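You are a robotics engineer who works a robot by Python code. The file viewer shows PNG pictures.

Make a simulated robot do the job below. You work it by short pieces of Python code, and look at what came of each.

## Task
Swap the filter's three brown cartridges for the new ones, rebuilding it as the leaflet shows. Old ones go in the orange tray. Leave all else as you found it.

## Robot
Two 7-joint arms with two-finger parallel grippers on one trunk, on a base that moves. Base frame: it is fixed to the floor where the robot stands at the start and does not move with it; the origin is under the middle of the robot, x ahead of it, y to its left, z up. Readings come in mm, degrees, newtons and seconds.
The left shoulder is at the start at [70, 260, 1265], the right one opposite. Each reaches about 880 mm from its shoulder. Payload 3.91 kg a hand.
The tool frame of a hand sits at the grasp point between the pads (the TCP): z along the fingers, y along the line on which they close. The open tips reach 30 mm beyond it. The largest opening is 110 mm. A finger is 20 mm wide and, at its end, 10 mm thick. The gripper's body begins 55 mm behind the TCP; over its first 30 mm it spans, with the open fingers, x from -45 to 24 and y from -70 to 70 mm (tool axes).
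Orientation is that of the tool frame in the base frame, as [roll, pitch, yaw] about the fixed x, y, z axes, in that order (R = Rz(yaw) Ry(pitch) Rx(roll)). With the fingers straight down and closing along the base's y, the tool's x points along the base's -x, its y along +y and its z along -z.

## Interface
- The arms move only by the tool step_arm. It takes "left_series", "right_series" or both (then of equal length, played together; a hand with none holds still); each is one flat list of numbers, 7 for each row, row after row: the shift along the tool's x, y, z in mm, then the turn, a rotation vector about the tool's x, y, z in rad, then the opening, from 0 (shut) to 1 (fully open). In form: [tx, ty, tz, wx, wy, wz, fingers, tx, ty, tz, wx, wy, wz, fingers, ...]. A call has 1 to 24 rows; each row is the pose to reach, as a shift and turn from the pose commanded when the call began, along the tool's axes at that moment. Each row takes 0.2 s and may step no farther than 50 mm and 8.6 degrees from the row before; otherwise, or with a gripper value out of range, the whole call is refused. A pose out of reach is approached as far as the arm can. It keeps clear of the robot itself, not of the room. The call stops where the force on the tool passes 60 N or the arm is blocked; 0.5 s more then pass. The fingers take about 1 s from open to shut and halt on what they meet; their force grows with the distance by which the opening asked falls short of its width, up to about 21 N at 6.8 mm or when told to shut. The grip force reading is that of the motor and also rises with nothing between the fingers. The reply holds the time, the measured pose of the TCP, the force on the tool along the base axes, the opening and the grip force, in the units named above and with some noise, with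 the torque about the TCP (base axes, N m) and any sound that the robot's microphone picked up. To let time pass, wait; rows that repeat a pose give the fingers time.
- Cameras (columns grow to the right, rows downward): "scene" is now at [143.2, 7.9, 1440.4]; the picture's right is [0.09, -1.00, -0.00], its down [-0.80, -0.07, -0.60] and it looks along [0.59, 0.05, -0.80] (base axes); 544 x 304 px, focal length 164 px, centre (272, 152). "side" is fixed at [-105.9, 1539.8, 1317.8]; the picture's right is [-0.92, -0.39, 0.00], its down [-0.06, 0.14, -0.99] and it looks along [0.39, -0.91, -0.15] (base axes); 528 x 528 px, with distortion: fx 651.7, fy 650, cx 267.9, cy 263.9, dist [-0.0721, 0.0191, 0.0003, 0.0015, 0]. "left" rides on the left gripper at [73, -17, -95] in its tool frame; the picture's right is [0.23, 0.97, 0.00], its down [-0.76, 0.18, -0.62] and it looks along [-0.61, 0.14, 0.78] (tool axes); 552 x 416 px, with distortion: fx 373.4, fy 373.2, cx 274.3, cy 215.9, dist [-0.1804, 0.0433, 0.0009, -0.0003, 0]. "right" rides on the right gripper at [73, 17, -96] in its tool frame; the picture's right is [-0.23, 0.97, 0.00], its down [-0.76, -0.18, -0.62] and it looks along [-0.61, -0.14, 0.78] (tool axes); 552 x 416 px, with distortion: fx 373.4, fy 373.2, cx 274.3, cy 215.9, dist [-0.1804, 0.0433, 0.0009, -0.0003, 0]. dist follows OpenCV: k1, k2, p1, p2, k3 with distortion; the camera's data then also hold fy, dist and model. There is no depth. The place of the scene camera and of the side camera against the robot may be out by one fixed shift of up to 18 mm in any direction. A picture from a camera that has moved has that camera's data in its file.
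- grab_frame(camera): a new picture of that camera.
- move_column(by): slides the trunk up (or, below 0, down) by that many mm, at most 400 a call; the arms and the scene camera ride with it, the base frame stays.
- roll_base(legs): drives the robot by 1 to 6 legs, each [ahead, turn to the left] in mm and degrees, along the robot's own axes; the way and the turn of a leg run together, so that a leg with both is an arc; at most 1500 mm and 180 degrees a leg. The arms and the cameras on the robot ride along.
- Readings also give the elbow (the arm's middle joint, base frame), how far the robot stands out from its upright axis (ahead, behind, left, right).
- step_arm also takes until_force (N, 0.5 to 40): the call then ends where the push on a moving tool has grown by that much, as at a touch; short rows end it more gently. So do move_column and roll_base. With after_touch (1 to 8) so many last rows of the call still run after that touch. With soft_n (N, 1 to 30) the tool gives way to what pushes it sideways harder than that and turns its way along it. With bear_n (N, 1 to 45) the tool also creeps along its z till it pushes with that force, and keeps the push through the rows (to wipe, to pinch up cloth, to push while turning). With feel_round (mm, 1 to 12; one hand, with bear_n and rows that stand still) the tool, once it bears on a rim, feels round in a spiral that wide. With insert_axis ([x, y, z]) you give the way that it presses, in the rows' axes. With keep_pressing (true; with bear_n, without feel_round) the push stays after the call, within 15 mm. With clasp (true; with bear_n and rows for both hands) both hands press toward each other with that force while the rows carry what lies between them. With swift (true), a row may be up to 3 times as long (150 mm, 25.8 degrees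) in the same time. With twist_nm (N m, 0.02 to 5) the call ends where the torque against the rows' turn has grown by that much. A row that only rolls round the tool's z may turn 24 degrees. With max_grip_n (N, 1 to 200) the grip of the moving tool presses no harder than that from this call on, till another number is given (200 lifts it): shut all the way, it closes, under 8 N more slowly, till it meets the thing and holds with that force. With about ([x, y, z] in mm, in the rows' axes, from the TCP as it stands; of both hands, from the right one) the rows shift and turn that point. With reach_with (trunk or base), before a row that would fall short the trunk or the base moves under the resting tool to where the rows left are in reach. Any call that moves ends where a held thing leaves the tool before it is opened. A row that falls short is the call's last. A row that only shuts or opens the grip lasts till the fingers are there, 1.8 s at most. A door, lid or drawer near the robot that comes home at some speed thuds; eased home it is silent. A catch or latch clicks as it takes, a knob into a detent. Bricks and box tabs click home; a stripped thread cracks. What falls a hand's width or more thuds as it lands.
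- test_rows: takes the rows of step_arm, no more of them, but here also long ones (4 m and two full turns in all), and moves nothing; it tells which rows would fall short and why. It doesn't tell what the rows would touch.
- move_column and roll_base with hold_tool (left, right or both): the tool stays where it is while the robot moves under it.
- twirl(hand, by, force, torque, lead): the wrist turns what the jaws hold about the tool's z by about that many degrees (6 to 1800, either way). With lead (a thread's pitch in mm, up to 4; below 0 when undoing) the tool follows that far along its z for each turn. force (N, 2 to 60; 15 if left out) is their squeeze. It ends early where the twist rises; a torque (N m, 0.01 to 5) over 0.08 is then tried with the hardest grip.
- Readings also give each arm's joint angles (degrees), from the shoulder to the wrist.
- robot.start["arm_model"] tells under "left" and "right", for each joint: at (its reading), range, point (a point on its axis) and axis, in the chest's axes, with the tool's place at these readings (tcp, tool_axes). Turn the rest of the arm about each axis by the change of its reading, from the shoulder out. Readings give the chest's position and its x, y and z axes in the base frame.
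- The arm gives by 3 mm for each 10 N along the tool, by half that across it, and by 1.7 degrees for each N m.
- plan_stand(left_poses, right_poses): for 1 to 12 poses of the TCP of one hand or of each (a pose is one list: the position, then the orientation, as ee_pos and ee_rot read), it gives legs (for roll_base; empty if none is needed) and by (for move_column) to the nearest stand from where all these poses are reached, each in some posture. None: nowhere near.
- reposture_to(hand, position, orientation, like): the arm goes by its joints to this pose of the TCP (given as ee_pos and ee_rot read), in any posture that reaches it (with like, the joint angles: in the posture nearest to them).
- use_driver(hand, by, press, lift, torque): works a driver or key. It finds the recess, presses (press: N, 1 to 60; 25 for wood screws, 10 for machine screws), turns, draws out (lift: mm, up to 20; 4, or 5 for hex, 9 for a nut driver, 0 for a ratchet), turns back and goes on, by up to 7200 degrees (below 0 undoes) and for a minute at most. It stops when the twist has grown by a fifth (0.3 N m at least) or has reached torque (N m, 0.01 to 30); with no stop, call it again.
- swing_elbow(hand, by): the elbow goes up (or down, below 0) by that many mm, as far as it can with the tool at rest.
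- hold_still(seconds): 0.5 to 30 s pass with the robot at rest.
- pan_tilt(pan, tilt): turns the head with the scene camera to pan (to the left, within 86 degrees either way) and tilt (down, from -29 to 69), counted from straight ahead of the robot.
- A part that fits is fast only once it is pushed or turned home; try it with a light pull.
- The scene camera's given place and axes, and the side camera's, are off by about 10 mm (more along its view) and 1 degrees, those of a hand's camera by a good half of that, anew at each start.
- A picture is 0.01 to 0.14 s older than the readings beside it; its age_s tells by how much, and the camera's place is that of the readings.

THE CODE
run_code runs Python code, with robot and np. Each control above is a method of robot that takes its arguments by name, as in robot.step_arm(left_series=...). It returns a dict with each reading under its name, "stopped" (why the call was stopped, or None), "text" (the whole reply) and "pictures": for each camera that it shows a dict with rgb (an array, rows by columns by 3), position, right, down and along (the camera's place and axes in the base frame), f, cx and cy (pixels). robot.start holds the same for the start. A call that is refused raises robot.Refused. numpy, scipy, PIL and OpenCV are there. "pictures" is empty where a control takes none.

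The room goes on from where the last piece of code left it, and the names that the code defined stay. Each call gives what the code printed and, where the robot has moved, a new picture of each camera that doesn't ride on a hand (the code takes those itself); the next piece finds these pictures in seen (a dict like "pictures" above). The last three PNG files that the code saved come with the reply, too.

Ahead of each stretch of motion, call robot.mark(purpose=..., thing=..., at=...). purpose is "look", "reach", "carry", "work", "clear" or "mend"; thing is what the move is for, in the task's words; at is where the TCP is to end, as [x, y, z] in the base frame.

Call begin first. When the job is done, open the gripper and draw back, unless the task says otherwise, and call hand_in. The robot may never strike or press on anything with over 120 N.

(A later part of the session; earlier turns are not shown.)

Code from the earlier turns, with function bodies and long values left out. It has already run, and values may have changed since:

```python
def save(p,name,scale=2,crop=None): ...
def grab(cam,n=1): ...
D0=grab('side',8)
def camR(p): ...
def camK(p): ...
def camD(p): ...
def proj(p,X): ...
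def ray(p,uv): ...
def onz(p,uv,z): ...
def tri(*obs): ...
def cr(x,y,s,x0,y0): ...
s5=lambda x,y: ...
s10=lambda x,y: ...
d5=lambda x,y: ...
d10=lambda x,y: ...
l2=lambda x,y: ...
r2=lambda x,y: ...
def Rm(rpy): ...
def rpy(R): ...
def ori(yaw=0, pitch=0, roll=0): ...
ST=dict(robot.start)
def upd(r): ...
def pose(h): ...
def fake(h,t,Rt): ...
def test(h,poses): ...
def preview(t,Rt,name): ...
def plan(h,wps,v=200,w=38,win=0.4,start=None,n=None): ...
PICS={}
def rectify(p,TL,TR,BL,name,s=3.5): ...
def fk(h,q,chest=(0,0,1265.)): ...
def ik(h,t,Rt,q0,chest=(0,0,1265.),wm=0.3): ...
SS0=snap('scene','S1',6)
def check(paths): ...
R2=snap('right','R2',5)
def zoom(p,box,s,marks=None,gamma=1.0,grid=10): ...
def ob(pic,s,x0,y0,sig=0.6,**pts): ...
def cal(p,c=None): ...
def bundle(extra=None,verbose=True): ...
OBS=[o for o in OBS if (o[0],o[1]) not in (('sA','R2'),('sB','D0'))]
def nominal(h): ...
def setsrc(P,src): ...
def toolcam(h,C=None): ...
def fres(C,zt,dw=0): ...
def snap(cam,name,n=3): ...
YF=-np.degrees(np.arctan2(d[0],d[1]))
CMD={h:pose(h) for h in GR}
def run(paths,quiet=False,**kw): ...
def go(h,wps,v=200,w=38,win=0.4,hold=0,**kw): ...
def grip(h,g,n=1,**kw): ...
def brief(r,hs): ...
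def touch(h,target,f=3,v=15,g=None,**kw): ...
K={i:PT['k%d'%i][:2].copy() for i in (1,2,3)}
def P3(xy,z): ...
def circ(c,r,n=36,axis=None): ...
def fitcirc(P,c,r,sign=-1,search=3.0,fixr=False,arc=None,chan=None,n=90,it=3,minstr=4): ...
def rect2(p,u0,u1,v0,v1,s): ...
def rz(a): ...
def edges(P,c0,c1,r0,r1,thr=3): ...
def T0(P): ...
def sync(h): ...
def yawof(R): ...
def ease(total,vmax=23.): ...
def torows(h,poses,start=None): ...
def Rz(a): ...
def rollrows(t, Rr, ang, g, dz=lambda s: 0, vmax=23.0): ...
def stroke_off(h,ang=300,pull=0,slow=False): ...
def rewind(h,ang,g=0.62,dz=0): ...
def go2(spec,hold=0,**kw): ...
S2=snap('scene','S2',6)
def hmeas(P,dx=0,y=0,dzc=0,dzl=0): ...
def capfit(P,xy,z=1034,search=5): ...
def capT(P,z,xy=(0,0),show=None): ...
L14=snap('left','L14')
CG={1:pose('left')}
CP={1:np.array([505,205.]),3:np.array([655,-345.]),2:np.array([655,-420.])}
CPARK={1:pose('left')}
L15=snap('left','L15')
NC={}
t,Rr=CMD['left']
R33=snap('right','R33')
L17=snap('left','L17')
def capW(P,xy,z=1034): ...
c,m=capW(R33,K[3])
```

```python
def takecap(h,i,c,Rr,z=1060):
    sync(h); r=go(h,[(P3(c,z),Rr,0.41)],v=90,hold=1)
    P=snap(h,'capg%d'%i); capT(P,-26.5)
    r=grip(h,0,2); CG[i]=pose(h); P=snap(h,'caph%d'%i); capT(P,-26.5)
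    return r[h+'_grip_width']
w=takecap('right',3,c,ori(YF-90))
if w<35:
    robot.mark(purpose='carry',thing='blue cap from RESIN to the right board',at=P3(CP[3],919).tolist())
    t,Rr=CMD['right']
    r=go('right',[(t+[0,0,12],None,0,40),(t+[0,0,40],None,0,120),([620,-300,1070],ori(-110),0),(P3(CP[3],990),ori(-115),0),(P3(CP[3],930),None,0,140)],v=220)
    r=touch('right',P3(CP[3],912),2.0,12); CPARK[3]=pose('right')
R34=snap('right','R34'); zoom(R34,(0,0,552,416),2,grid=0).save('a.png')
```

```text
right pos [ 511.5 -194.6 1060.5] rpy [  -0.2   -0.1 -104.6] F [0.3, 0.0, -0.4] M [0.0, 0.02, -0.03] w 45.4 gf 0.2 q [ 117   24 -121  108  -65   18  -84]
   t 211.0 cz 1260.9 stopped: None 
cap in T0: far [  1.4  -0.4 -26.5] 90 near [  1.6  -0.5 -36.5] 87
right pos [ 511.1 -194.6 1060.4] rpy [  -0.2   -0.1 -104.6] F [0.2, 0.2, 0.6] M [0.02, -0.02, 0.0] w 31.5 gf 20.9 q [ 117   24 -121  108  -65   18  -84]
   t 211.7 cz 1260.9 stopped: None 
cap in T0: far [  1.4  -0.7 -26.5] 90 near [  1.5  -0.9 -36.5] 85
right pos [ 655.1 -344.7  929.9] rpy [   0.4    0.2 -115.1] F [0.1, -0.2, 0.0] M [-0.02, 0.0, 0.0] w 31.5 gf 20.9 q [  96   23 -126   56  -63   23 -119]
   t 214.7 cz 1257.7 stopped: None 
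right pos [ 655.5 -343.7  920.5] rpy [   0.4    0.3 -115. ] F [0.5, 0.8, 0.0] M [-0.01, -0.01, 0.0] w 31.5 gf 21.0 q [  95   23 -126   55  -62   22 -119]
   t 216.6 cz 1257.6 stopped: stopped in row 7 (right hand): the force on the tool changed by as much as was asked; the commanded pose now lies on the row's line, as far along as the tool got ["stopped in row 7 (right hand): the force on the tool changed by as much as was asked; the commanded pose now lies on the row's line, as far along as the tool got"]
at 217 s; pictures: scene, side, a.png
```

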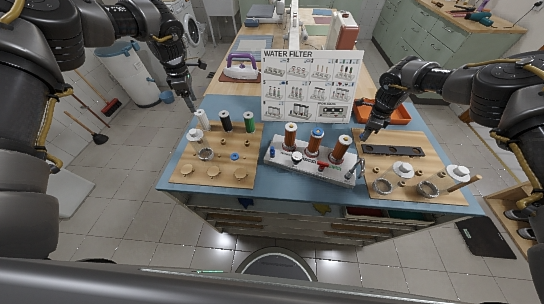

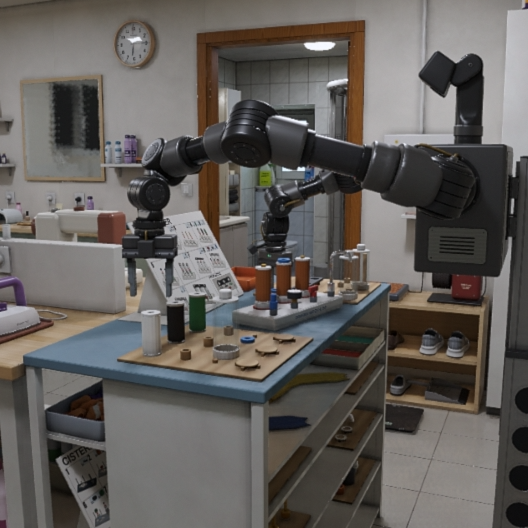

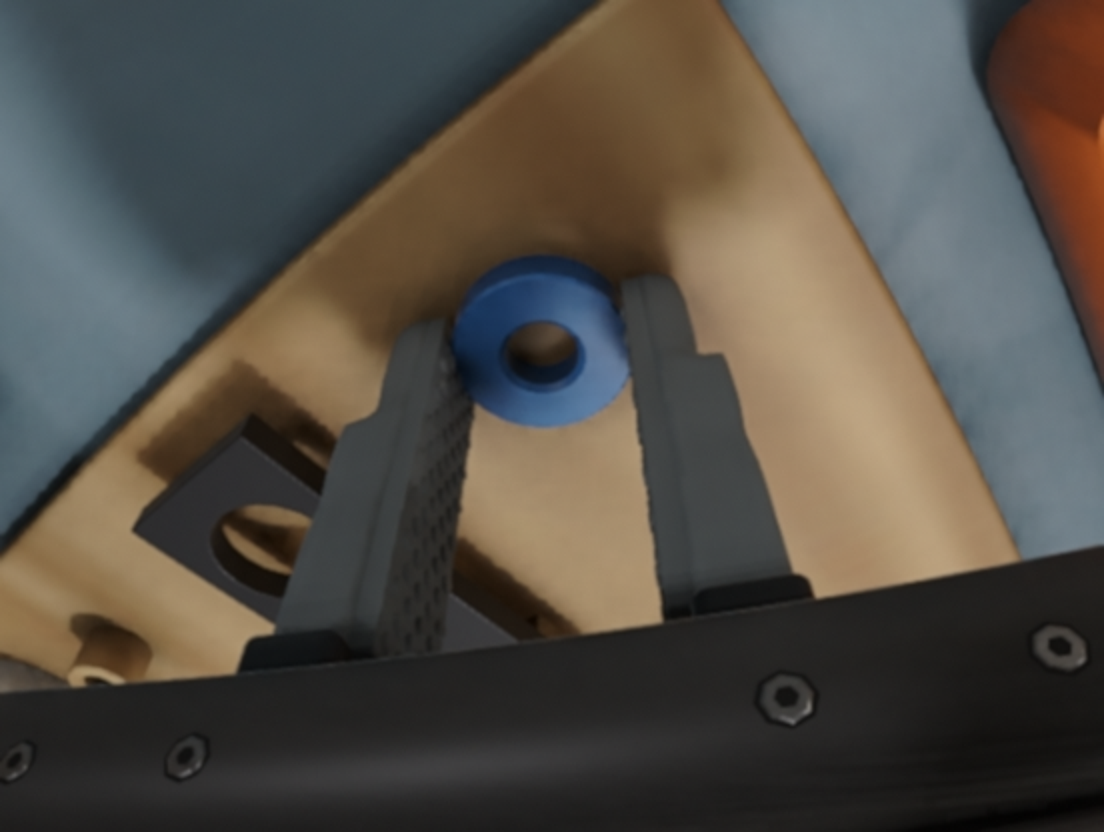

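```python
robot.mark(purpose='clear',thing='blue cap from RESIN',at=P3(CP[3],980).tolist())
r=grip('right',0.42,quiet=True); R35=snap('right','R35')
K[2]=np.array([534.8,-104.5])
robot.mark(purpose='reach',thing='blue cap at CARBON',at=P3(K[2],1060).tolist())
t,Rr=CMD['right']
r=go('right',[(t+[0,0,50],None,0.42,150),([620,-270,1090],ori(-110),0.45),(P3(K[2]+[10,-20],1108),ori(YF-90),0.45),(P3(K[2],1095),None,0.45)],v=220,hold=1)
R36=snap('right','R36'); c,m=capW(R36,K[2]); zoom(R36,(0,0,552,416),2,m,grid=0).save('a.png')
assert np.linalg.norm(c-K[2])<5
w=takecap('right',2,c,ori(YF-90))
if w<35:
    robot.mark(purpose='carry',thing='blue cap from CARBON to the right board',at=P3(CP[2],919).tolist())
    t,Rr=CMD['right']
    r=go('right',[(t+[0,0,12],None,0,40),(t+[0,0,40],None,0,120),([625,-280,1080],ori(-110),0),(P3(CP[2],990),ori(-115),0),(P3(CP[2],929),None,0,140)],v=220)
    r=touch('right',P3(CP[2],912),2.0,12); CPARK[2]=pose('right')
R37=snap('right','R37'); zoom(R37,(0,0,552,416),2,grid=0).save('b.png')
```

```text
right pos [ 534.6 -105.3 1093.3] rpy [  -0.2   -0.1 -105. ] F [0.2, -0.1, 0.0] M [0.01, -0.02, 0.01] w 48.7 gf 0.1 q [ 116   12 -113   95  -71   24  -83]
   t 220.0 cz 1257.7 stopped: None 
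cap far [ 533.5 -105.5 1034. ] 90 near [ 533.1 -105.6 1024. ] 90 ring [ 533.2 -105.6  914. ] 89
right pos [ 533.1 -105.6 1060.7] rpy [  -0.3    0.  -104.5] F [0.7, -0.4, -0.1] M [-0.05, -0.01, -0.01] w 44.7 gf 0.0 q [ 113   12 -114   95  -69   21  -83]
   t 221.3 cz 1257.7 stopped: None 
cap in T0: far [  0.7   1.  -26.5] 90 near [  1.    0.5 -36.5] 89
right pos [ 532.2 -104.8 1060.9] rpy [  -0.3    0.  -104.5] F [0.3, -0.3, 0.7] M [0.0, -0.01, -0.02] w 31.7 gf 21.2 q [ 113   12 -114   95  -69   21  -83]
   t 222.3 cz 1257.7 stopped: None 
cap in T0: far [  1.2  -0.2 -26.5] 88 near [  1.5  -0.7 -36.5] 87
right pos [ 656.9 -420.1  930.6] rpy [  -0.2   -0.1 -114.7] F [0.4, 0.0, -0.6] M [0.02, -0.01, 0.04] w 31.7 gf 21.1 q [  94   26 -129   45  -65   28 -132]
   t 226.0 cz 1257.4 stopped: None 
right pos [ 655.6 -420.4  919.7] rpy [  -0.2    0.  -114.7] F [0.3, 0.0, 0.9] M [0.01, 0.0, -0.02] w 31.7 gf 20.8 q [  93   26 -129   44  -64   28 -131]
   t 227.8 cz 1257.3 stopped: stopped in row 7 (right hand): the force on the tool changed by as much as was asked; the commanded pose now lies on the row's line, as far along as the tool got ["stopped in row 7 (right hand): the force on the tool changed by as much as was asked; the commanded pose now lies on the row's line, as far along as the tool got"]
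at 228 s; pictures: scene, side, a.png, b.png
```

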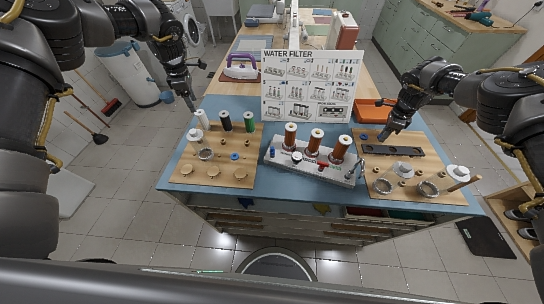

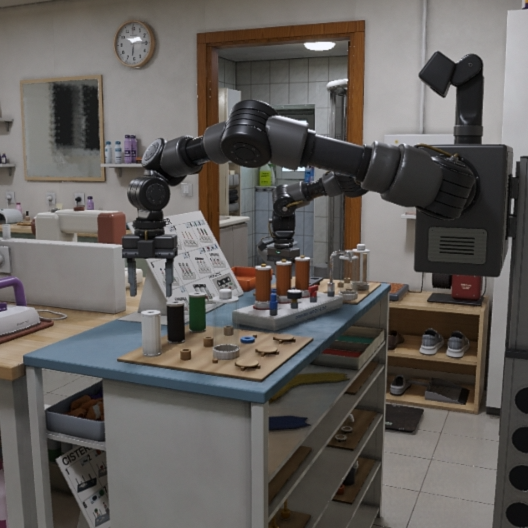

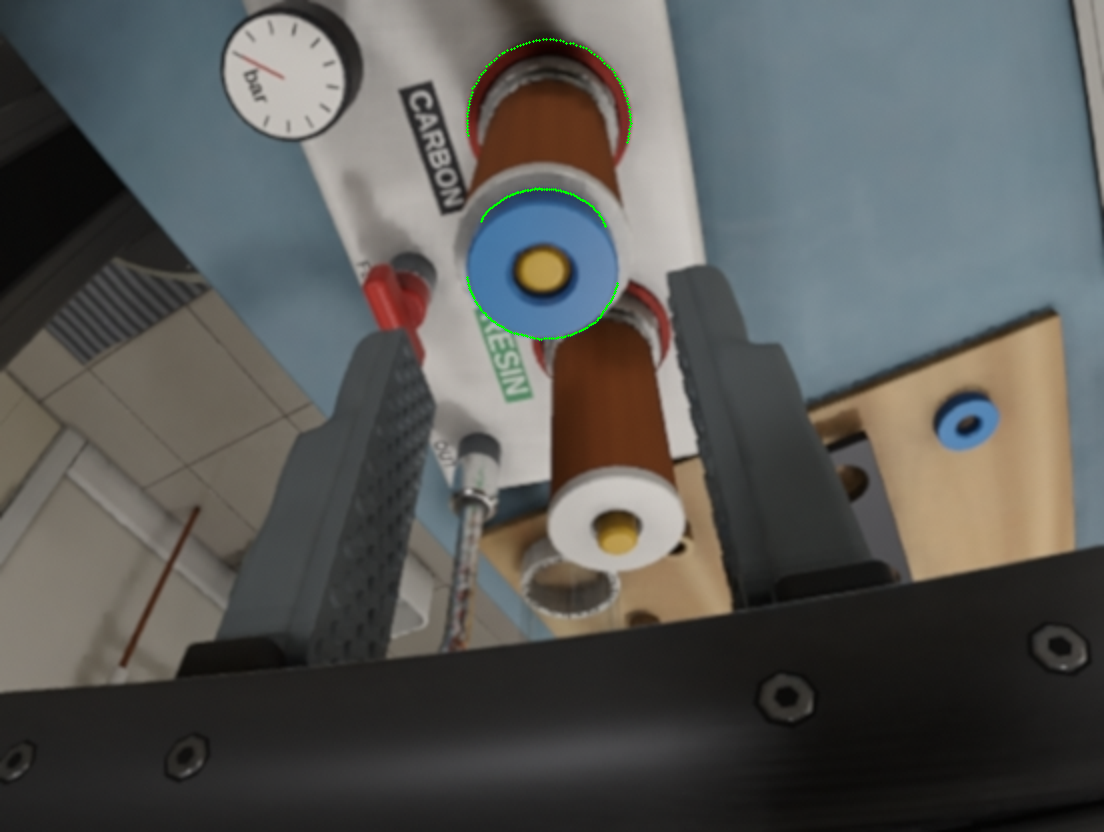

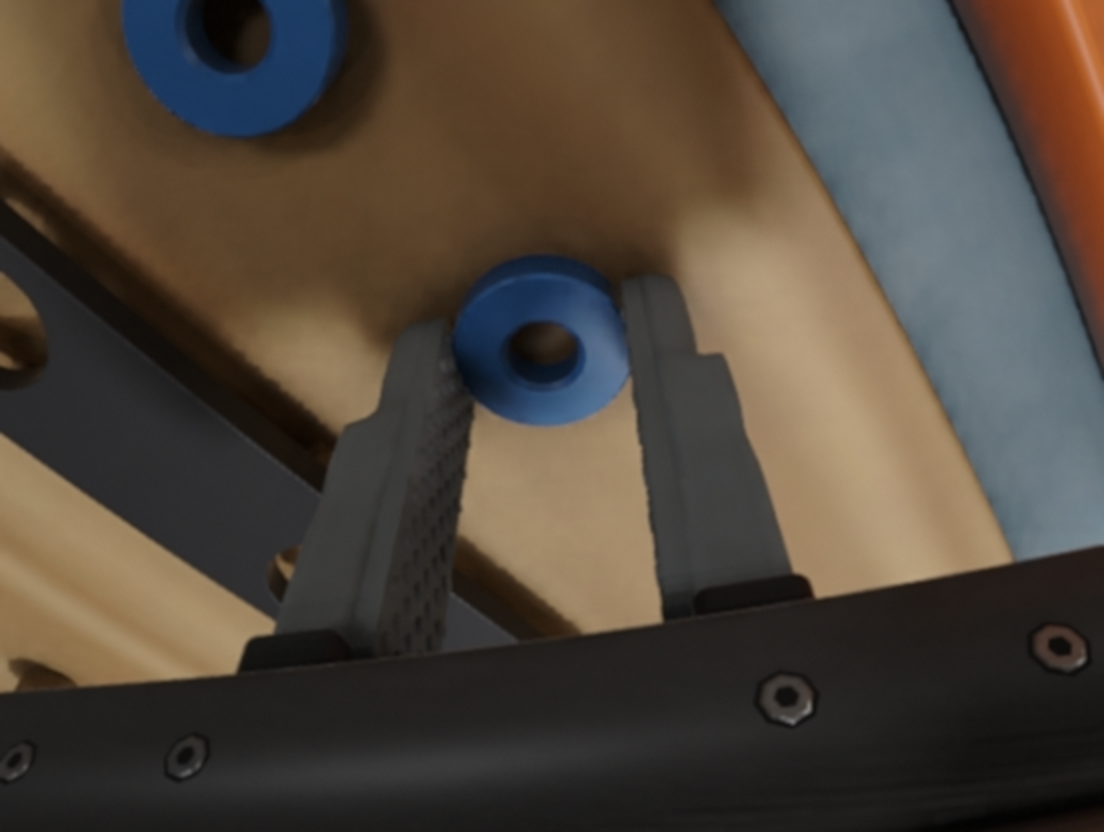

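```python
for nm,ob_ in (('NL',[('S1',cr(1049,396,5,150,40)),('R0',cr(752,908,3,0,0)),('R1',cr(168,225,2,0,0)),('R25',cr(55,541,2.5,0,0))]),('NR',[('S1',cr(1303,402,5,150,40)),('R0',cr(420,962,3,0,0))]),('FR',[('S1',cr(1240,303,5,150,40)),('R1',cr(57,396,2,0,0))])):
    print(nm,tri(*[(cal(PICS[p]),uv) for p,uv in ob_]))
for z in (915,925): print(z,[onz(cal(SS0),cr(x,y,5,150,40),z) for x,y in ((1049,396),(1303,402),(1240,303),(1018,299))])
print('spout', tri((cal(D0),cr(1119,525,10,220,230)),(cal(R2),cr(632,604,2.5,0,0))), tri((cal(D0),cr(1305,320,10,220,230)),(cal(R2),cr(472,765,2.5,0,0))), tri((cal(D0),cr(1210,225,10,220,230)),(cal(R2),cr(545,805,2.5,0,0))))
def tilted(xy,zax,yaw,pit=-35,off=10):
    Rr=ori(yaw,pit); return P3(xy,zax)-off*Rr[:,2],Rr
def handpts(w=55):
    P=[]
    def box(x,y,z,s=6):
        g=np.stack(np.meshgrid(*[np.linspace(a,b,max(2,int((b-a)/s)+1)) for a,b in(x,y,z)]),-1).reshape(-1,3); P.append(g)
    for s in(-1,1):
        box((-10,10),sorted((s*w/2,s*(w/2+10))),(0,33.5)); box((-10,10),sorted((s*w/2,s*(w/2+21))),(-55,3))
    nf=sum(len(p) for p in P)
    box((-45,24),(-70,70),(-85,-55)); box((-52,45),(-70,70),(-130,-85),8); box((-52,52),(-52,52),(-200,-130),10); box((50,100),(-45,45),(-130,-70),8)
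    return np.vstack(P),nf
def cyl_d(X,c,r,z0,z1):
    dr=np.linalg.norm(X[:,:2]-np.array(c)[:2],axis=1)-r; dz=np.maximum(X[:,2]-z1,z0-X[:,2]); return np.hypot(np.maximum(dr,0),np.maximum(dz,0))+np.minimum(np.maximum(dr,dz),0)
U=np.array([-.254,-.967]); Fv=np.array([-.967,.254])
def clear(t,Rr,obs,w=55):
    H,nf=handpts(w); X=t+H@Rr.T; return {k:round(float(cyl_d(X,*o).min())) for k,o in obs.items()}
K[3]=np.array([511.2,-194.6]); K[2]=np.array([533.5,-105.]); K[1]=np.array([557.5,-14.5])
sp=K[3]+47*U+68*Fv
OB={'riser':(sp,8,913,1040),'arc1':(sp+18*Fv,12,1020,1048),'arc2':(sp+42*Fv,14,1010,1048),'gauge':(K[2]-46*U+68*Fv,19,913,963),'valve':(K[2]+46*U+68*Fv,22,913,958),'H3':([419,-349],29,883,1031),'H2':([419,-500],29,883,1031)}
print(sp)
for i in (3,2,1):
    o=dict(OB); o.update({'c%d'%j:(K[j],21,913,1024) if j<i else (K[j],6,913,1033) for j in(1,2,3) if j!=i})
    for yaw in (-90,-105,-130,-160):
        t,Rr=tilted(K[i],1006,yaw); q,e,m=ik('right',t,Rr,[100,30,-100,100,-50,5,-90]); print(i,yaw,clear(t,Rr,o),q.round(),round(m))
for y,yaw in((-380,-190),(-450,-195),(-522,-199)):
    t,Rr=tilted([785,y],957,yaw); q,e,m=ik('right',t,Rr,[90,30,-100,50,-50,5,-60],(0,0,1258)); print(y,q.round(),round(e,1),round(m))
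```

```text
NL (array([ 747.6, -345. ,  915.7]), array([5.5, 2.2, 3.4, 1.4]))
NR (array([ 748.5, -560.9,  921.2]), array([0.3, 0.3]))
FR (array([ 897.9, -559.7,  917. ]), array([1.5, 1.5]))
915 [array([ 747.6, -339.2,  915. ]), array([ 756.2, -568. ,  915. ]), array([ 903.5, -563.7,  915. ]), array([ 894.7, -340.3,  915. ])]
925 [array([ 736. , -332.7,  925. ]), array([ 744.5, -557.1,  925. ]), array([ 889. , -552.9,  925. ]), array([ 880.4, -333.7,  925. ])]
spout (array([ 432.1, -218.9,  953.9]), array([2.6, 2.6])) (array([ 372.8, -207. , 1021.2]), array([1.1, 1.1])) (array([ 403.7, -216.4, 1044.6]), array([0.4, 0.4]))
[ 433.5 -222.8]
3 -90 {'riser': 18, 'arc1': 20, 'arc2': 39, 'gauge': 115, 'valve': 41, 'H3': 40, 'H2': 164, 'c1': 138, 'c2': 47} [  91.   48.  -98.  107.  -53.   16. -118.] 31
3 -105 {'riser': 6, 'arc1': 5, 'arc2': 26, 'gauge': 106, 'valve': 37, 'H3': 52, 'H2': 171, 'c1': 145, 'c2': 54} [  87.   51.  -93.  114.  -52.    4. -103.] 30
3 -130 {'riser': -5, 'arc1': -10, 'arc2': -1, 'gauge': 98, 'valve': 33, 'H3': 55, 'H2': 162, 'c1': 131, 'c2': 40} [ 87.  51. -93. 124. -53. -16. -74.] 20
3 -160 {'riser': -2, 'arc1': 1, 'arc2': 9, 'gauge': 99, 'valve': 39, 'H3': 39, 'H2': 178, 'c1': 122, 'c2': 28} [ 100.   39. -110.  131.  -60.  -35.  -25.] 13
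2 -90 {'riser': 32, 'arc1': 39, 'arc2': 58, 'gauge': 38, 'valve': 37, 'H3': 117, 'H2': 242, 'c1': 48, 'c3': 8} [  90.   36.  -97.  101.  -51.   13. -111.] 33
2 -105 {'riser': 37, 'arc1': 31, 'arc2': 42, 'gauge': 35, 'valve': 44, 'H3': 127, 'H2': 249, 'c1': 56, 'c3': 10} [ 88.  38. -93. 109. -51.  -0. -95.] 33
2 -130 {'riser': 49, 'arc1': 47, 'arc2': 54, 'gauge': 31, 'valve': 57, 'H3': 124, 'H2': 243, 'c1': 42, 'c3': 3} [ 90.  36. -96. 118. -53. -20. -65.] 26
2 -160 {'riser': 33, 'arc1': 36, 'arc2': 51, 'gauge': 38, 'valve': 70, 'H3': 123, 'H2': 266, 'c1': 30, 'c3': 11} [ 102.   22. -113.  122.  -61.  -34.  -14.] 22
1 -90 {'riser': 106, 'arc1': 105, 'arc2': 115, 'gauge': 38, 'valve': 82, 'H3': 200, 'H2': 327, 'c2': 9, 'c3': 75} [  90.   22.  -97.   91.  -50.   12. -107.] 34
1 -105 {'riser': 114, 'arc1': 108, 'arc2': 111, 'gauge': 46, 'valve': 87, 'H3': 204, 'H2': 334, 'c2': 12, 'c3': 80} [ 88.  24. -94.  99. -51.  -2. -91.] 33
1 -130 {'riser': 118, 'arc1': 116, 'arc2': 123, 'gauge': 58, 'valve': 96, 'H3': 200, 'H2': 328, 'c2': 5, 'c3': 66} [ 91.  21. -97. 107. -53. -21. -61.] 31
1 -160 {'riser': 110, 'arc1': 105, 'arc2': 110, 'gauge': 70, 'valve': 85, 'H3': 211, 'H2': 357, 'c2': 10, 'c3': 81} [ 102.    8. -111.  109.  -61.  -29.  -12.] 23
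-380 [ 83.  31. -92.  51. -51. -18. -65.] 0.0 33
-450 [ 83.  33. -90.  43. -50. -15. -70.] 0.0 34
-522 [ 84.  31. -95.  27. -48.  -5. -75.] 0.0 25
at 228 s; pictures: none, as the robot has not moved
```

```python
robot.mark(purpose='clear',thing='blue cap from CARBON',at=P3(CP[2],980).tolist())
r=grip('right',0.42,quiet=True); R38=snap('right','R38')
YO={3:-90,2:-100,1:-100}
tg,Rg=tilted(K[3],1010,YO[3],-35,14)
robot.mark(purpose='reach',thing='old brown cartridge at RESIN',at=tg.tolist())
t,Rr=CMD['right']
r=go('right',[(t+[0,0,50],None,0.42,150),([610,-330,1085],ori(-100,-18),0.5),(tg+[8,-12,70],Rg,0.55),(tg+[0,0,50],None,0.55)],v=200,hold=1)
R39=snap('right','R39')
def cartW(P,xy,z=1024,r0=21.2,search=4):
    d=np.array(xy)[:2]-cal(P)['position'][:2]; a=np.degrees(np.arctan2(d[1],d[0]))
    o=fitcirc(P,P3(xy,z),r0,sign=-1,search=search,chan=(0,.3,.7),n=120); print('top',o[0].round(2),round(o[1],2),o[2]); return o
o=cartW(R39,K[3]); zoom(R39,(0,0,552,416),2.3,[o[3],proj(cal(R39),circ(P3(K[3],914),29.4))],grid=0).save('a.png')
```

```text
right pos [ 511.4 -202.7 1071. ] rpy [  0.5  34.7 -89.9] F [0.0, 0.3, 0.6] M [0.05, -0.01, -0.01] w 59.5 gf 0.1 q [ 101   49 -100  109  -54   22 -112]
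   t 231.5 cz 1259.8 stopped: None 
top [ 510.9 -193.4 1024. ] 20.87 69
at 232 s; pictures: scene, side, a.png
```

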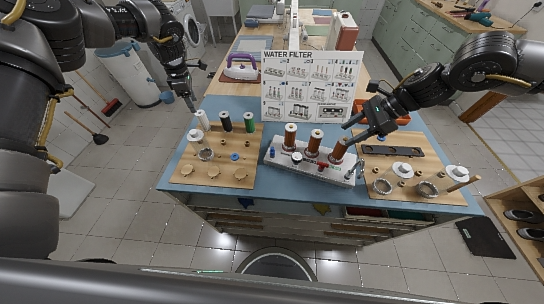

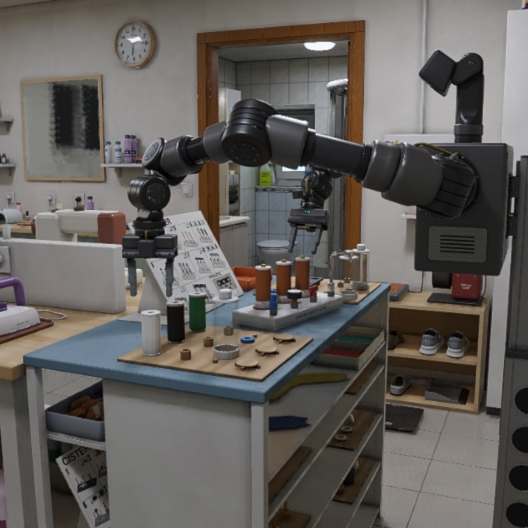

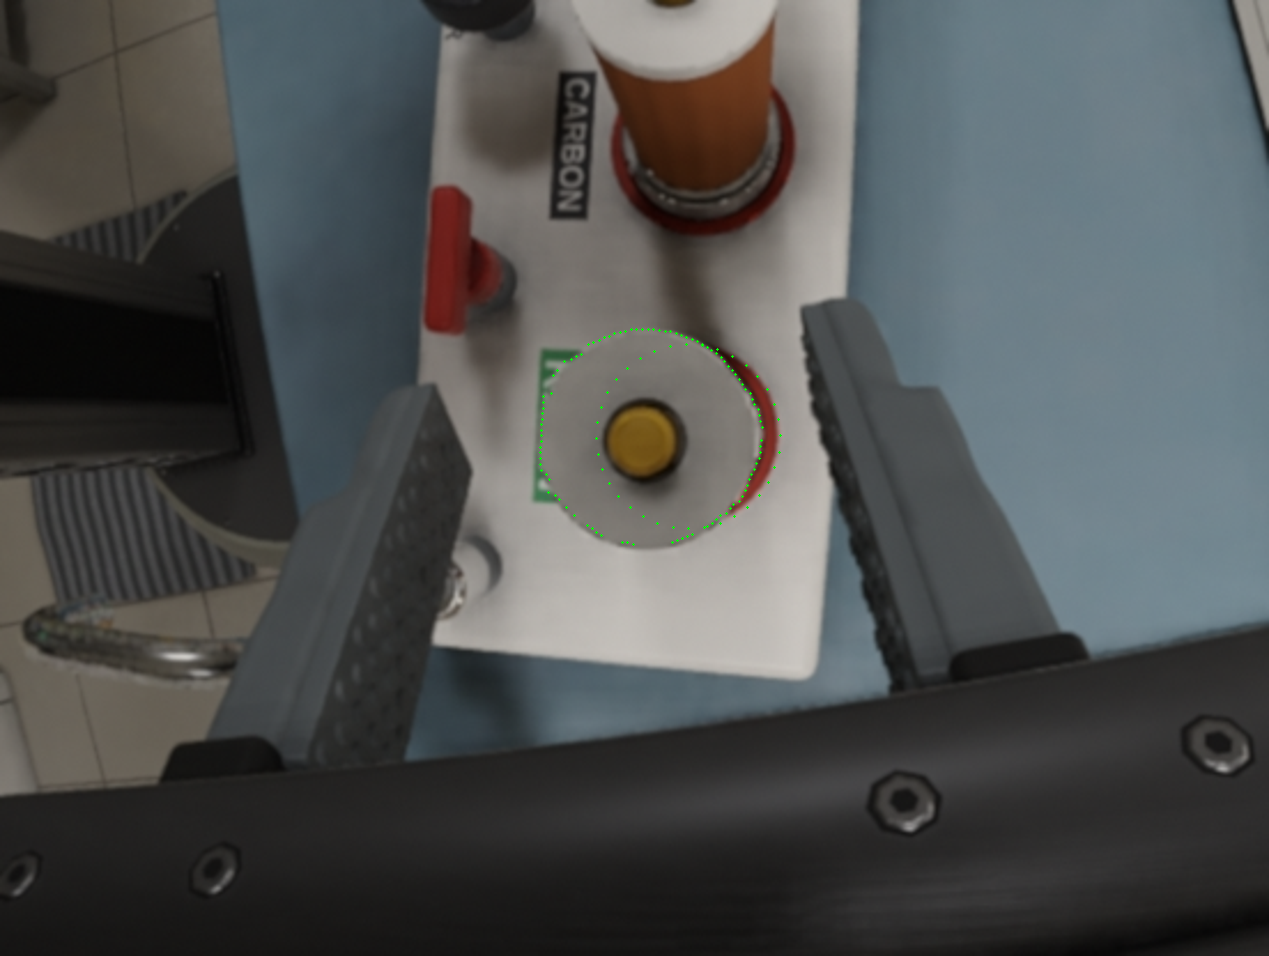

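```python
def pullcart(i,c):
    tg,Rg=tilted(c,1010,YO[i],-35,14); sync('right')
    r=go('right',[(tg,Rg,0.5)],v=100,hold=1)
    P=snap('right','og%d'%i); cartW(P,c)
    r=grip('right',0,2); P=snap('right','oh%d'%i); cartW(P,c)
    robot.mark(purpose='work',thing='old brown cartridge: slide it off its rod',at=(tg+[0,0,122]).tolist())
    t,Rr=CMD['right']
    r=go('right',[(t+[0,0,20],None,0,50),(t+[0,0,122],None,0,90)],hold=1)
    return snap('right','ol%d'%i)
P=pullcart(3,o[0][:2]); zoom(P,(0,0,552,416),2,grid=0).save('a.png')
D7=snap('side','D7',4); zoom(D7,(240,200,350,325),9,gamma=.8).save('b.png')
```

```text
right pos [ 510.1 -200.9 1021.6] rpy [ -0.3  35.  -90.3] F [0.0, -0.6, -0.3] M [-0.01, -0.03, 0.02] w 55.6 gf 0.1 q [  95   48 -102  108  -50   18 -116]
   t 232.9 cz 1259.8 stopped: None 
top [ 509.9 -193.5 1024. ] 21.03 103
right pos [ 510.4 -200.8 1021.3] rpy [ -0.3  35.2 -90.3] F [-0.4, 0.4, -0.5] M [0.01, -0.05, -0.02] w 41.4 gf 21.2 q [  95   48 -102  107  -50   18 -116]
   t 233.8 cz 1259.8 stopped: None 
top [ 509.6 -193.5 1024. ] 21.05 105
right pos [ 511.1 -201.7 1145.5] rpy [ -0.4  35.3 -90.2] F [-0.7, 0.1, -0.8] M [0.04, -0.01, 0.0] w 41.6 gf 21.2 q [ 109   48  -97  108  -59   30 -108]
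   t 236.3 cz 1257.7 stopped: None
at 236 s; pictures: scene, side, a.png, b.png
```

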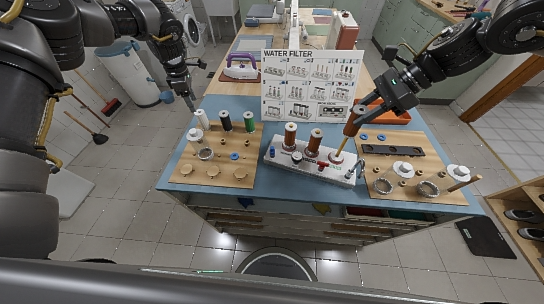

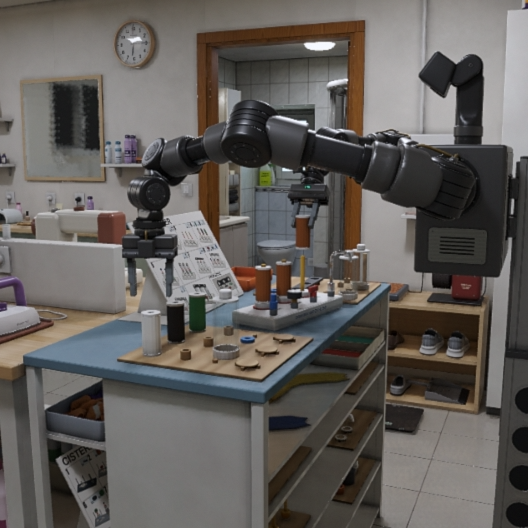

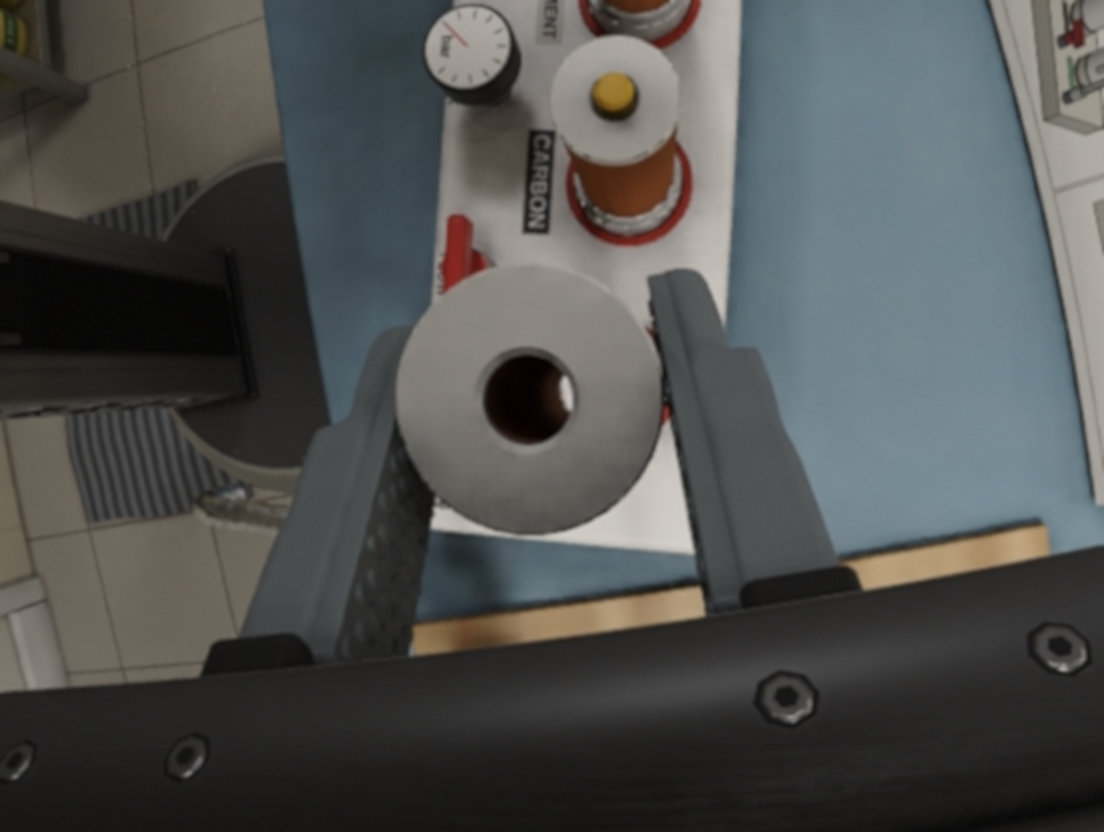

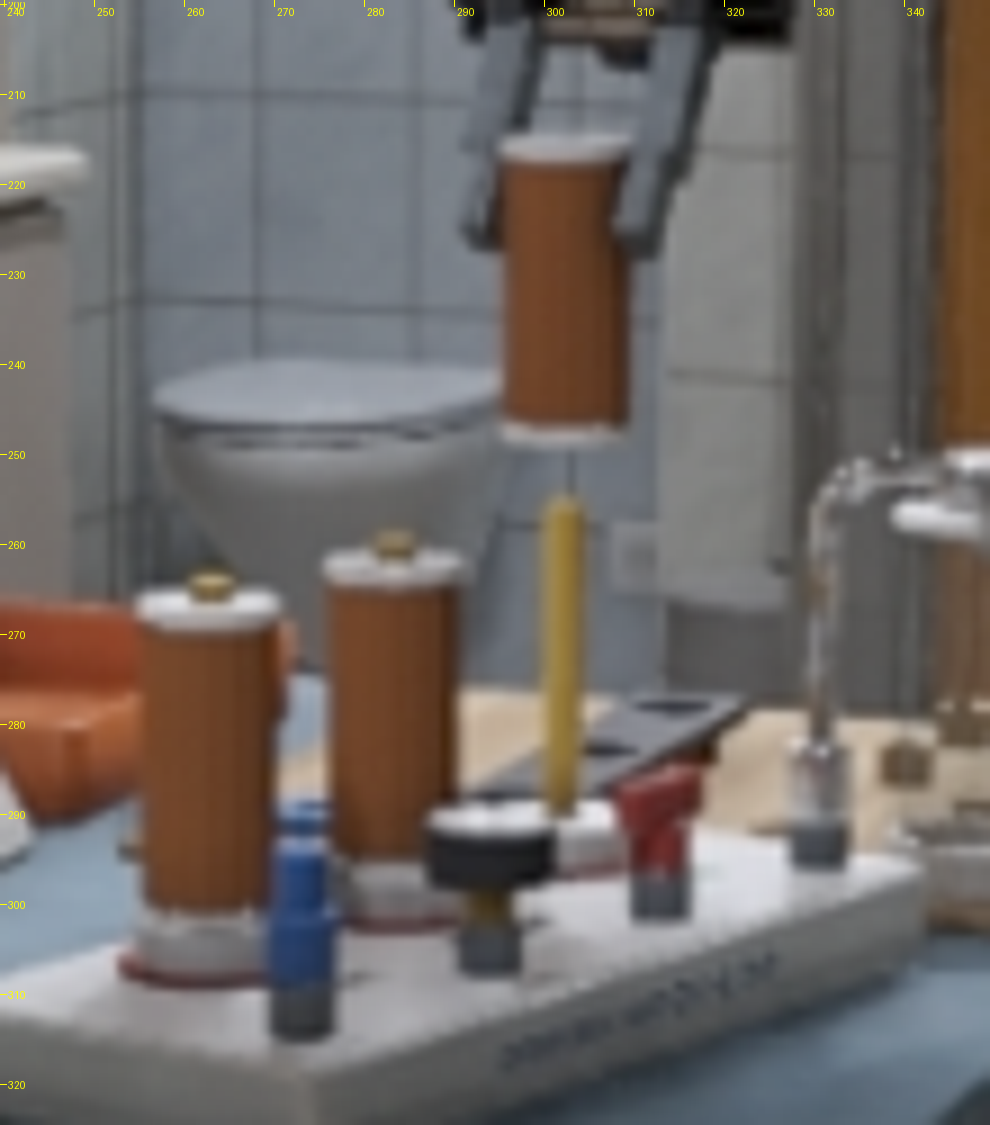

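```python
TP={3:([790,-520],-199),2:([803,-453],-195),1:([790,-386],-190)}
def totray(i):
    xy,yaw=TP[i]; tg,Rg=tilted(xy,963,yaw,-35,14)
    robot.mark(purpose='carry',thing='old brown cartridge to the orange tray',at=tg.tolist())
    t,Rr=CMD['right']; y0=YO[i]
    r=go('right',[([.5*(t[0]+tg[0])-10,.45*t[1]+.55*tg[1],1150],ori((y0+yaw)/2,-35),0),(tg+[-8,0,90],Rg,0),(tg+[0,0,14],None,0,140)],v=220)
    P=snap('right','ot%d'%i); return tg,P
tg,P=totray(3); zoom(P,(0,0,552,416),2,grid=0).save('a.png')
```

```text
right pos [ 783.8 -517.5  988.1] rpy [ -0.3  34.9 161.2] F [-0.9, 0.7, -0.6] M [-0.01, 0.01, 0.01] w 41.6 gf 20.4 q [  88   31 -104   29  -48    0  -68]
   t 240.8 cz 1259.3 stopped: None
at 241 s; pictures: scene, side, a.png
```

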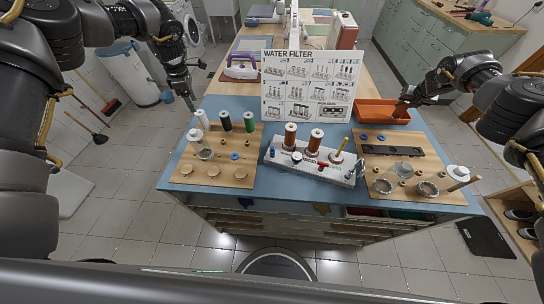

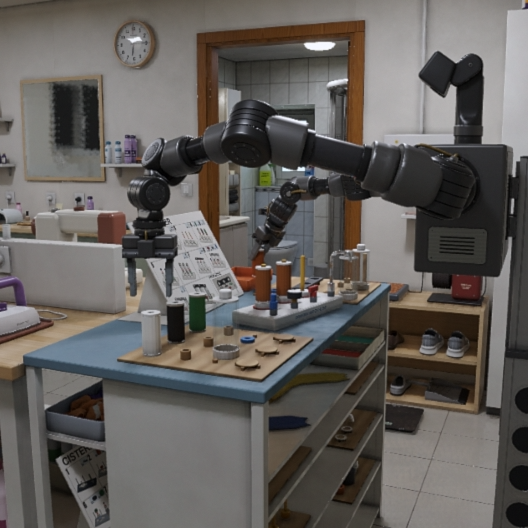

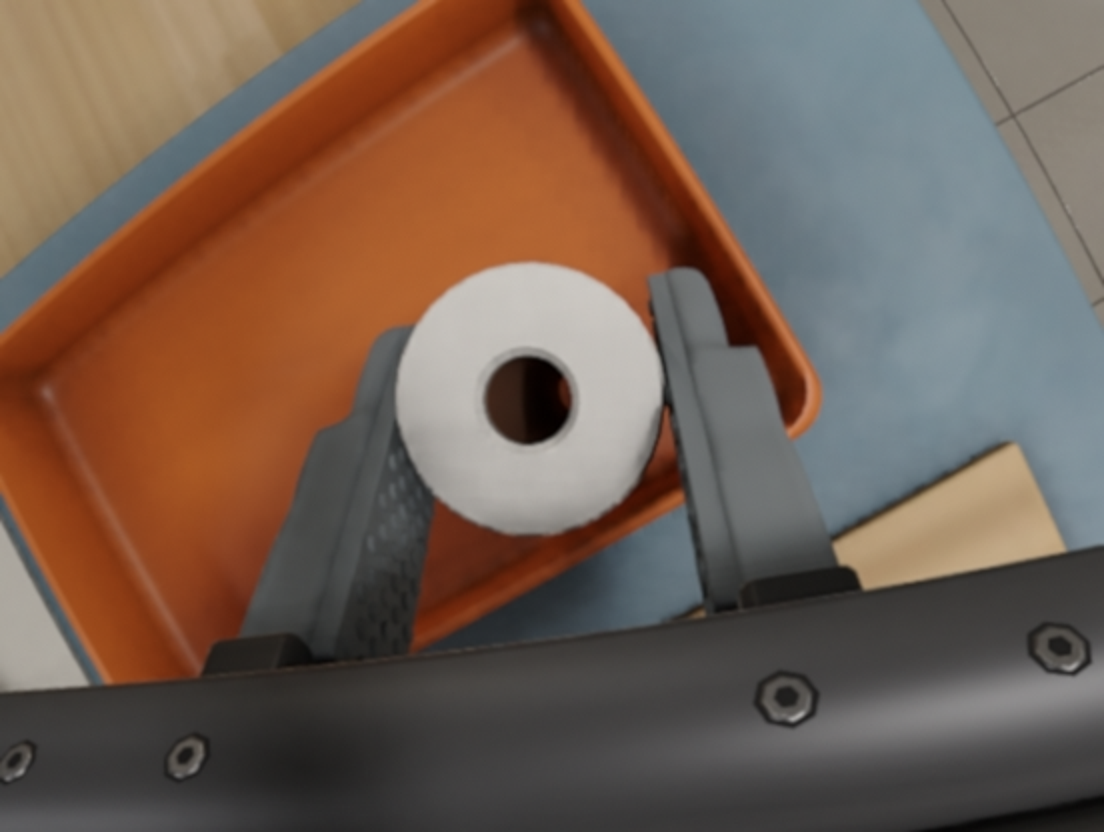

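```python
print('floor corners',[onz(cal(P),cr(x,y,2,0,0),881) for x,y in((48,392),(532,35))],'rim NR',onz(cal(P),cr(815,415,2,0,0),918))
def droptray(i,tg):
    t,Rr=CMD['right']; r=touch('right',[t[0],t[1],tg[2]-10],2.0,15)
    robot.mark(purpose='clear',thing='old brown cartridge in the tray',at=(tg+[-30,0,70]).tolist())
    r=grip('right',0.46,quiet=True); return snap('right','od%d'%i)
def nextold(i):
    tg,Rg=tilted(K[i],1010,YO[i],-35,14); t,Rr=CMD['right']; y0=yawof(Rr@np.eye(3)); y0=y0-360 if y0>0 else y0
    robot.mark(purpose='reach',thing='old brown cartridge at '+{2:'CARBON',1:'SEDIMENT'}[i],at=tg.tolist())
    r=go('right',[(t+[0,0,50],None,0.46,130),([.5*(t[0]+tg[0])-20,.5*(t[1]+tg[1]),1125],ori(-148,-35),0.55),(tg+[6,-16,78],Rg,0.55),(tg+[0,0,50],None,0.55)],v=220,hold=1)
    P=snap('right','oa%d'%i); o=cartW(P,K[i]); return P,o
P0=droptray(3,tg); P,o=nextold(2)
zoom(P0,(0,0,552,416),1.5,grid=0).save('a.png'); zoom(P,(0,0,552,416),2,[o[3]],grid=0).save('b.png')
```

```text
floor corners [array([ 888.1, -344.7,  881. ]), array([ 894.4, -557.3,  881. ])] rim NR [ 756.3 -567.6  918. ]
right pos [ 784.4 -515.5  971.9] rpy [ -0.   34.9 161.3] F [-0.1, 0.2, -0.7] M [0.0, 0.01, -0.01] w 41.6 gf 20.9 q [  86   30 -104   28  -46    1  -68]
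   t 242.8 cz 1259.3 stopped: stopped in row 8 (right hand): the force on the tool changed by as much as was asked; the commanded pose now lies on the row's line, as far along as the tool got ["stopped in row 8 (right hand): the force on the tool changed by as much as was asked; the commanded pose now lies on the row's line, as far along as the tool got"]
right pos [ 532.  -111.8 1071. ] rpy [  0.1  35.  -99.9] F [-0.5, -0.2, -0.2] M [0.01, 0.02, 0.0] w 60.5 gf 0.0 q [ 98  38 -95 109 -52  10 -94]
   t 247.5 cz 1256.5 stopped: None 
top [ 533.4 -103.1 1024. ] 21.18 64
at 248 s; pictures: scene, side, a.png, b.png
```

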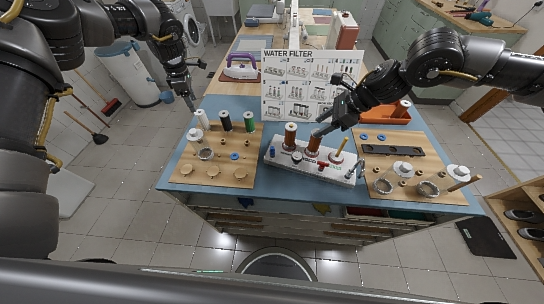

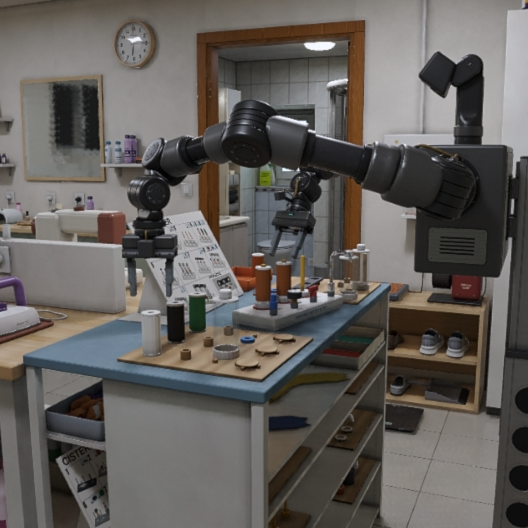

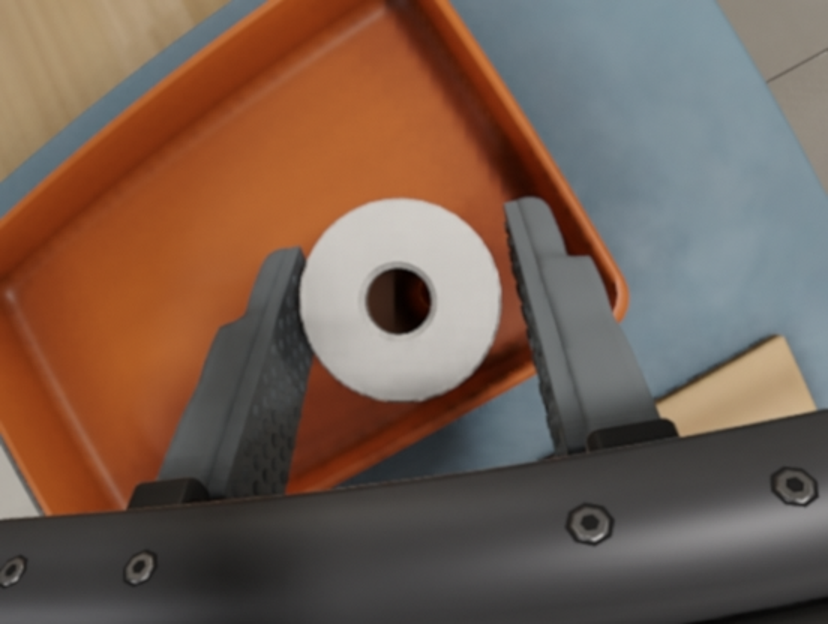

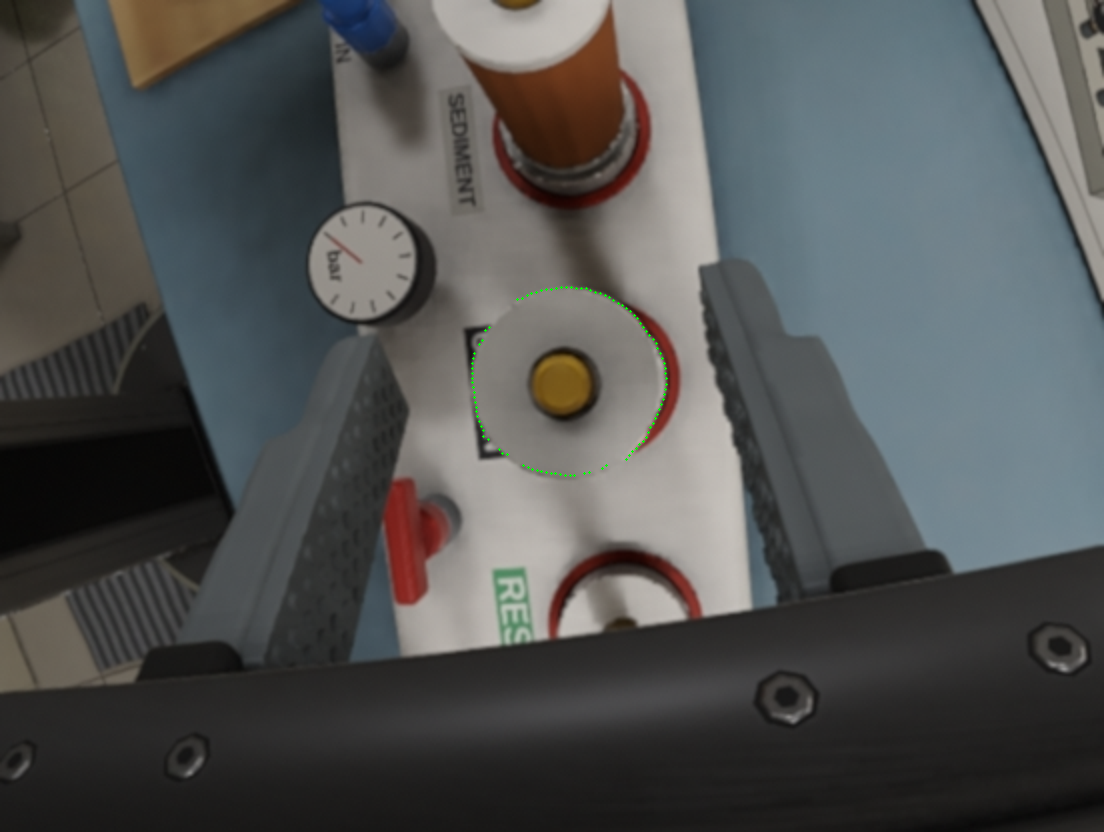

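```python
c=(o[0][:2]+K[2])/2; tg,Rg=tilted(c,1010,YO[2],-35,14); print(clear(tg,Rg,{'rod3':(K[3],6,913,1033)}))
P=pullcart(2,c); D8=snap('side','D8',2); zoom(D8,(240,200,350,325),6,gamma=.8).save('b.png')
assert abs(ST['right_wrist_force'][2])<2.5
tg,P=totray(2); zoom(P,(0,0,552,416),2,grid=0).save('a.png')
```

```text
{'rod3': 13}
right pos [ 531.5 -114.  1021.7] rpy [  0.   35.  -99.9] F [-0.1, 1.3, 0.1] M [0.0, 0.03, -0.04] w 54.5 gf 0.1 q [ 92  38 -97 108 -50   6 -98]
   t 248.9 cz 1256.5 stopped: None 
top [ 532.8 -105.5 1024. ] 21.17 100
right pos [ 531.2 -114.  1021.6] rpy [   0.   35. -100.] F [-0.5, 0.2, 0.5] M [0.0, 0.01, 0.0] w 40.5 gf 20.7 q [ 92  38 -97 108 -50   6 -98]
   t 249.8 cz 1256.5 stopped: None 
top [ 531.9 -105.4 1024. ] 21.14 110
right pos [ 532.5 -114.3 1142.5] rpy [   0.   35. -100.] F [-0.6, 0.2, -0.6] M [0.0, 0.0, -0.02] w 40.5 gf 20.8 q [105  38 -92 108 -57  17 -90]
   t 252.3 cz 1256.0 stopped: None 
right pos [ 794.4 -451.5  989.1] rpy [ -0.1  35.2 164.8] F [-0.2, 0.2, -1.5] M [-0.02, 0.03, -0.02] w 40.5 gf 20.8 q [  88   29 -103   38  -49   -5  -64]
   t 256.3 cz 1260.1 stopped: None
at 256 s; pictures: scene, side, b.png, a.png
```

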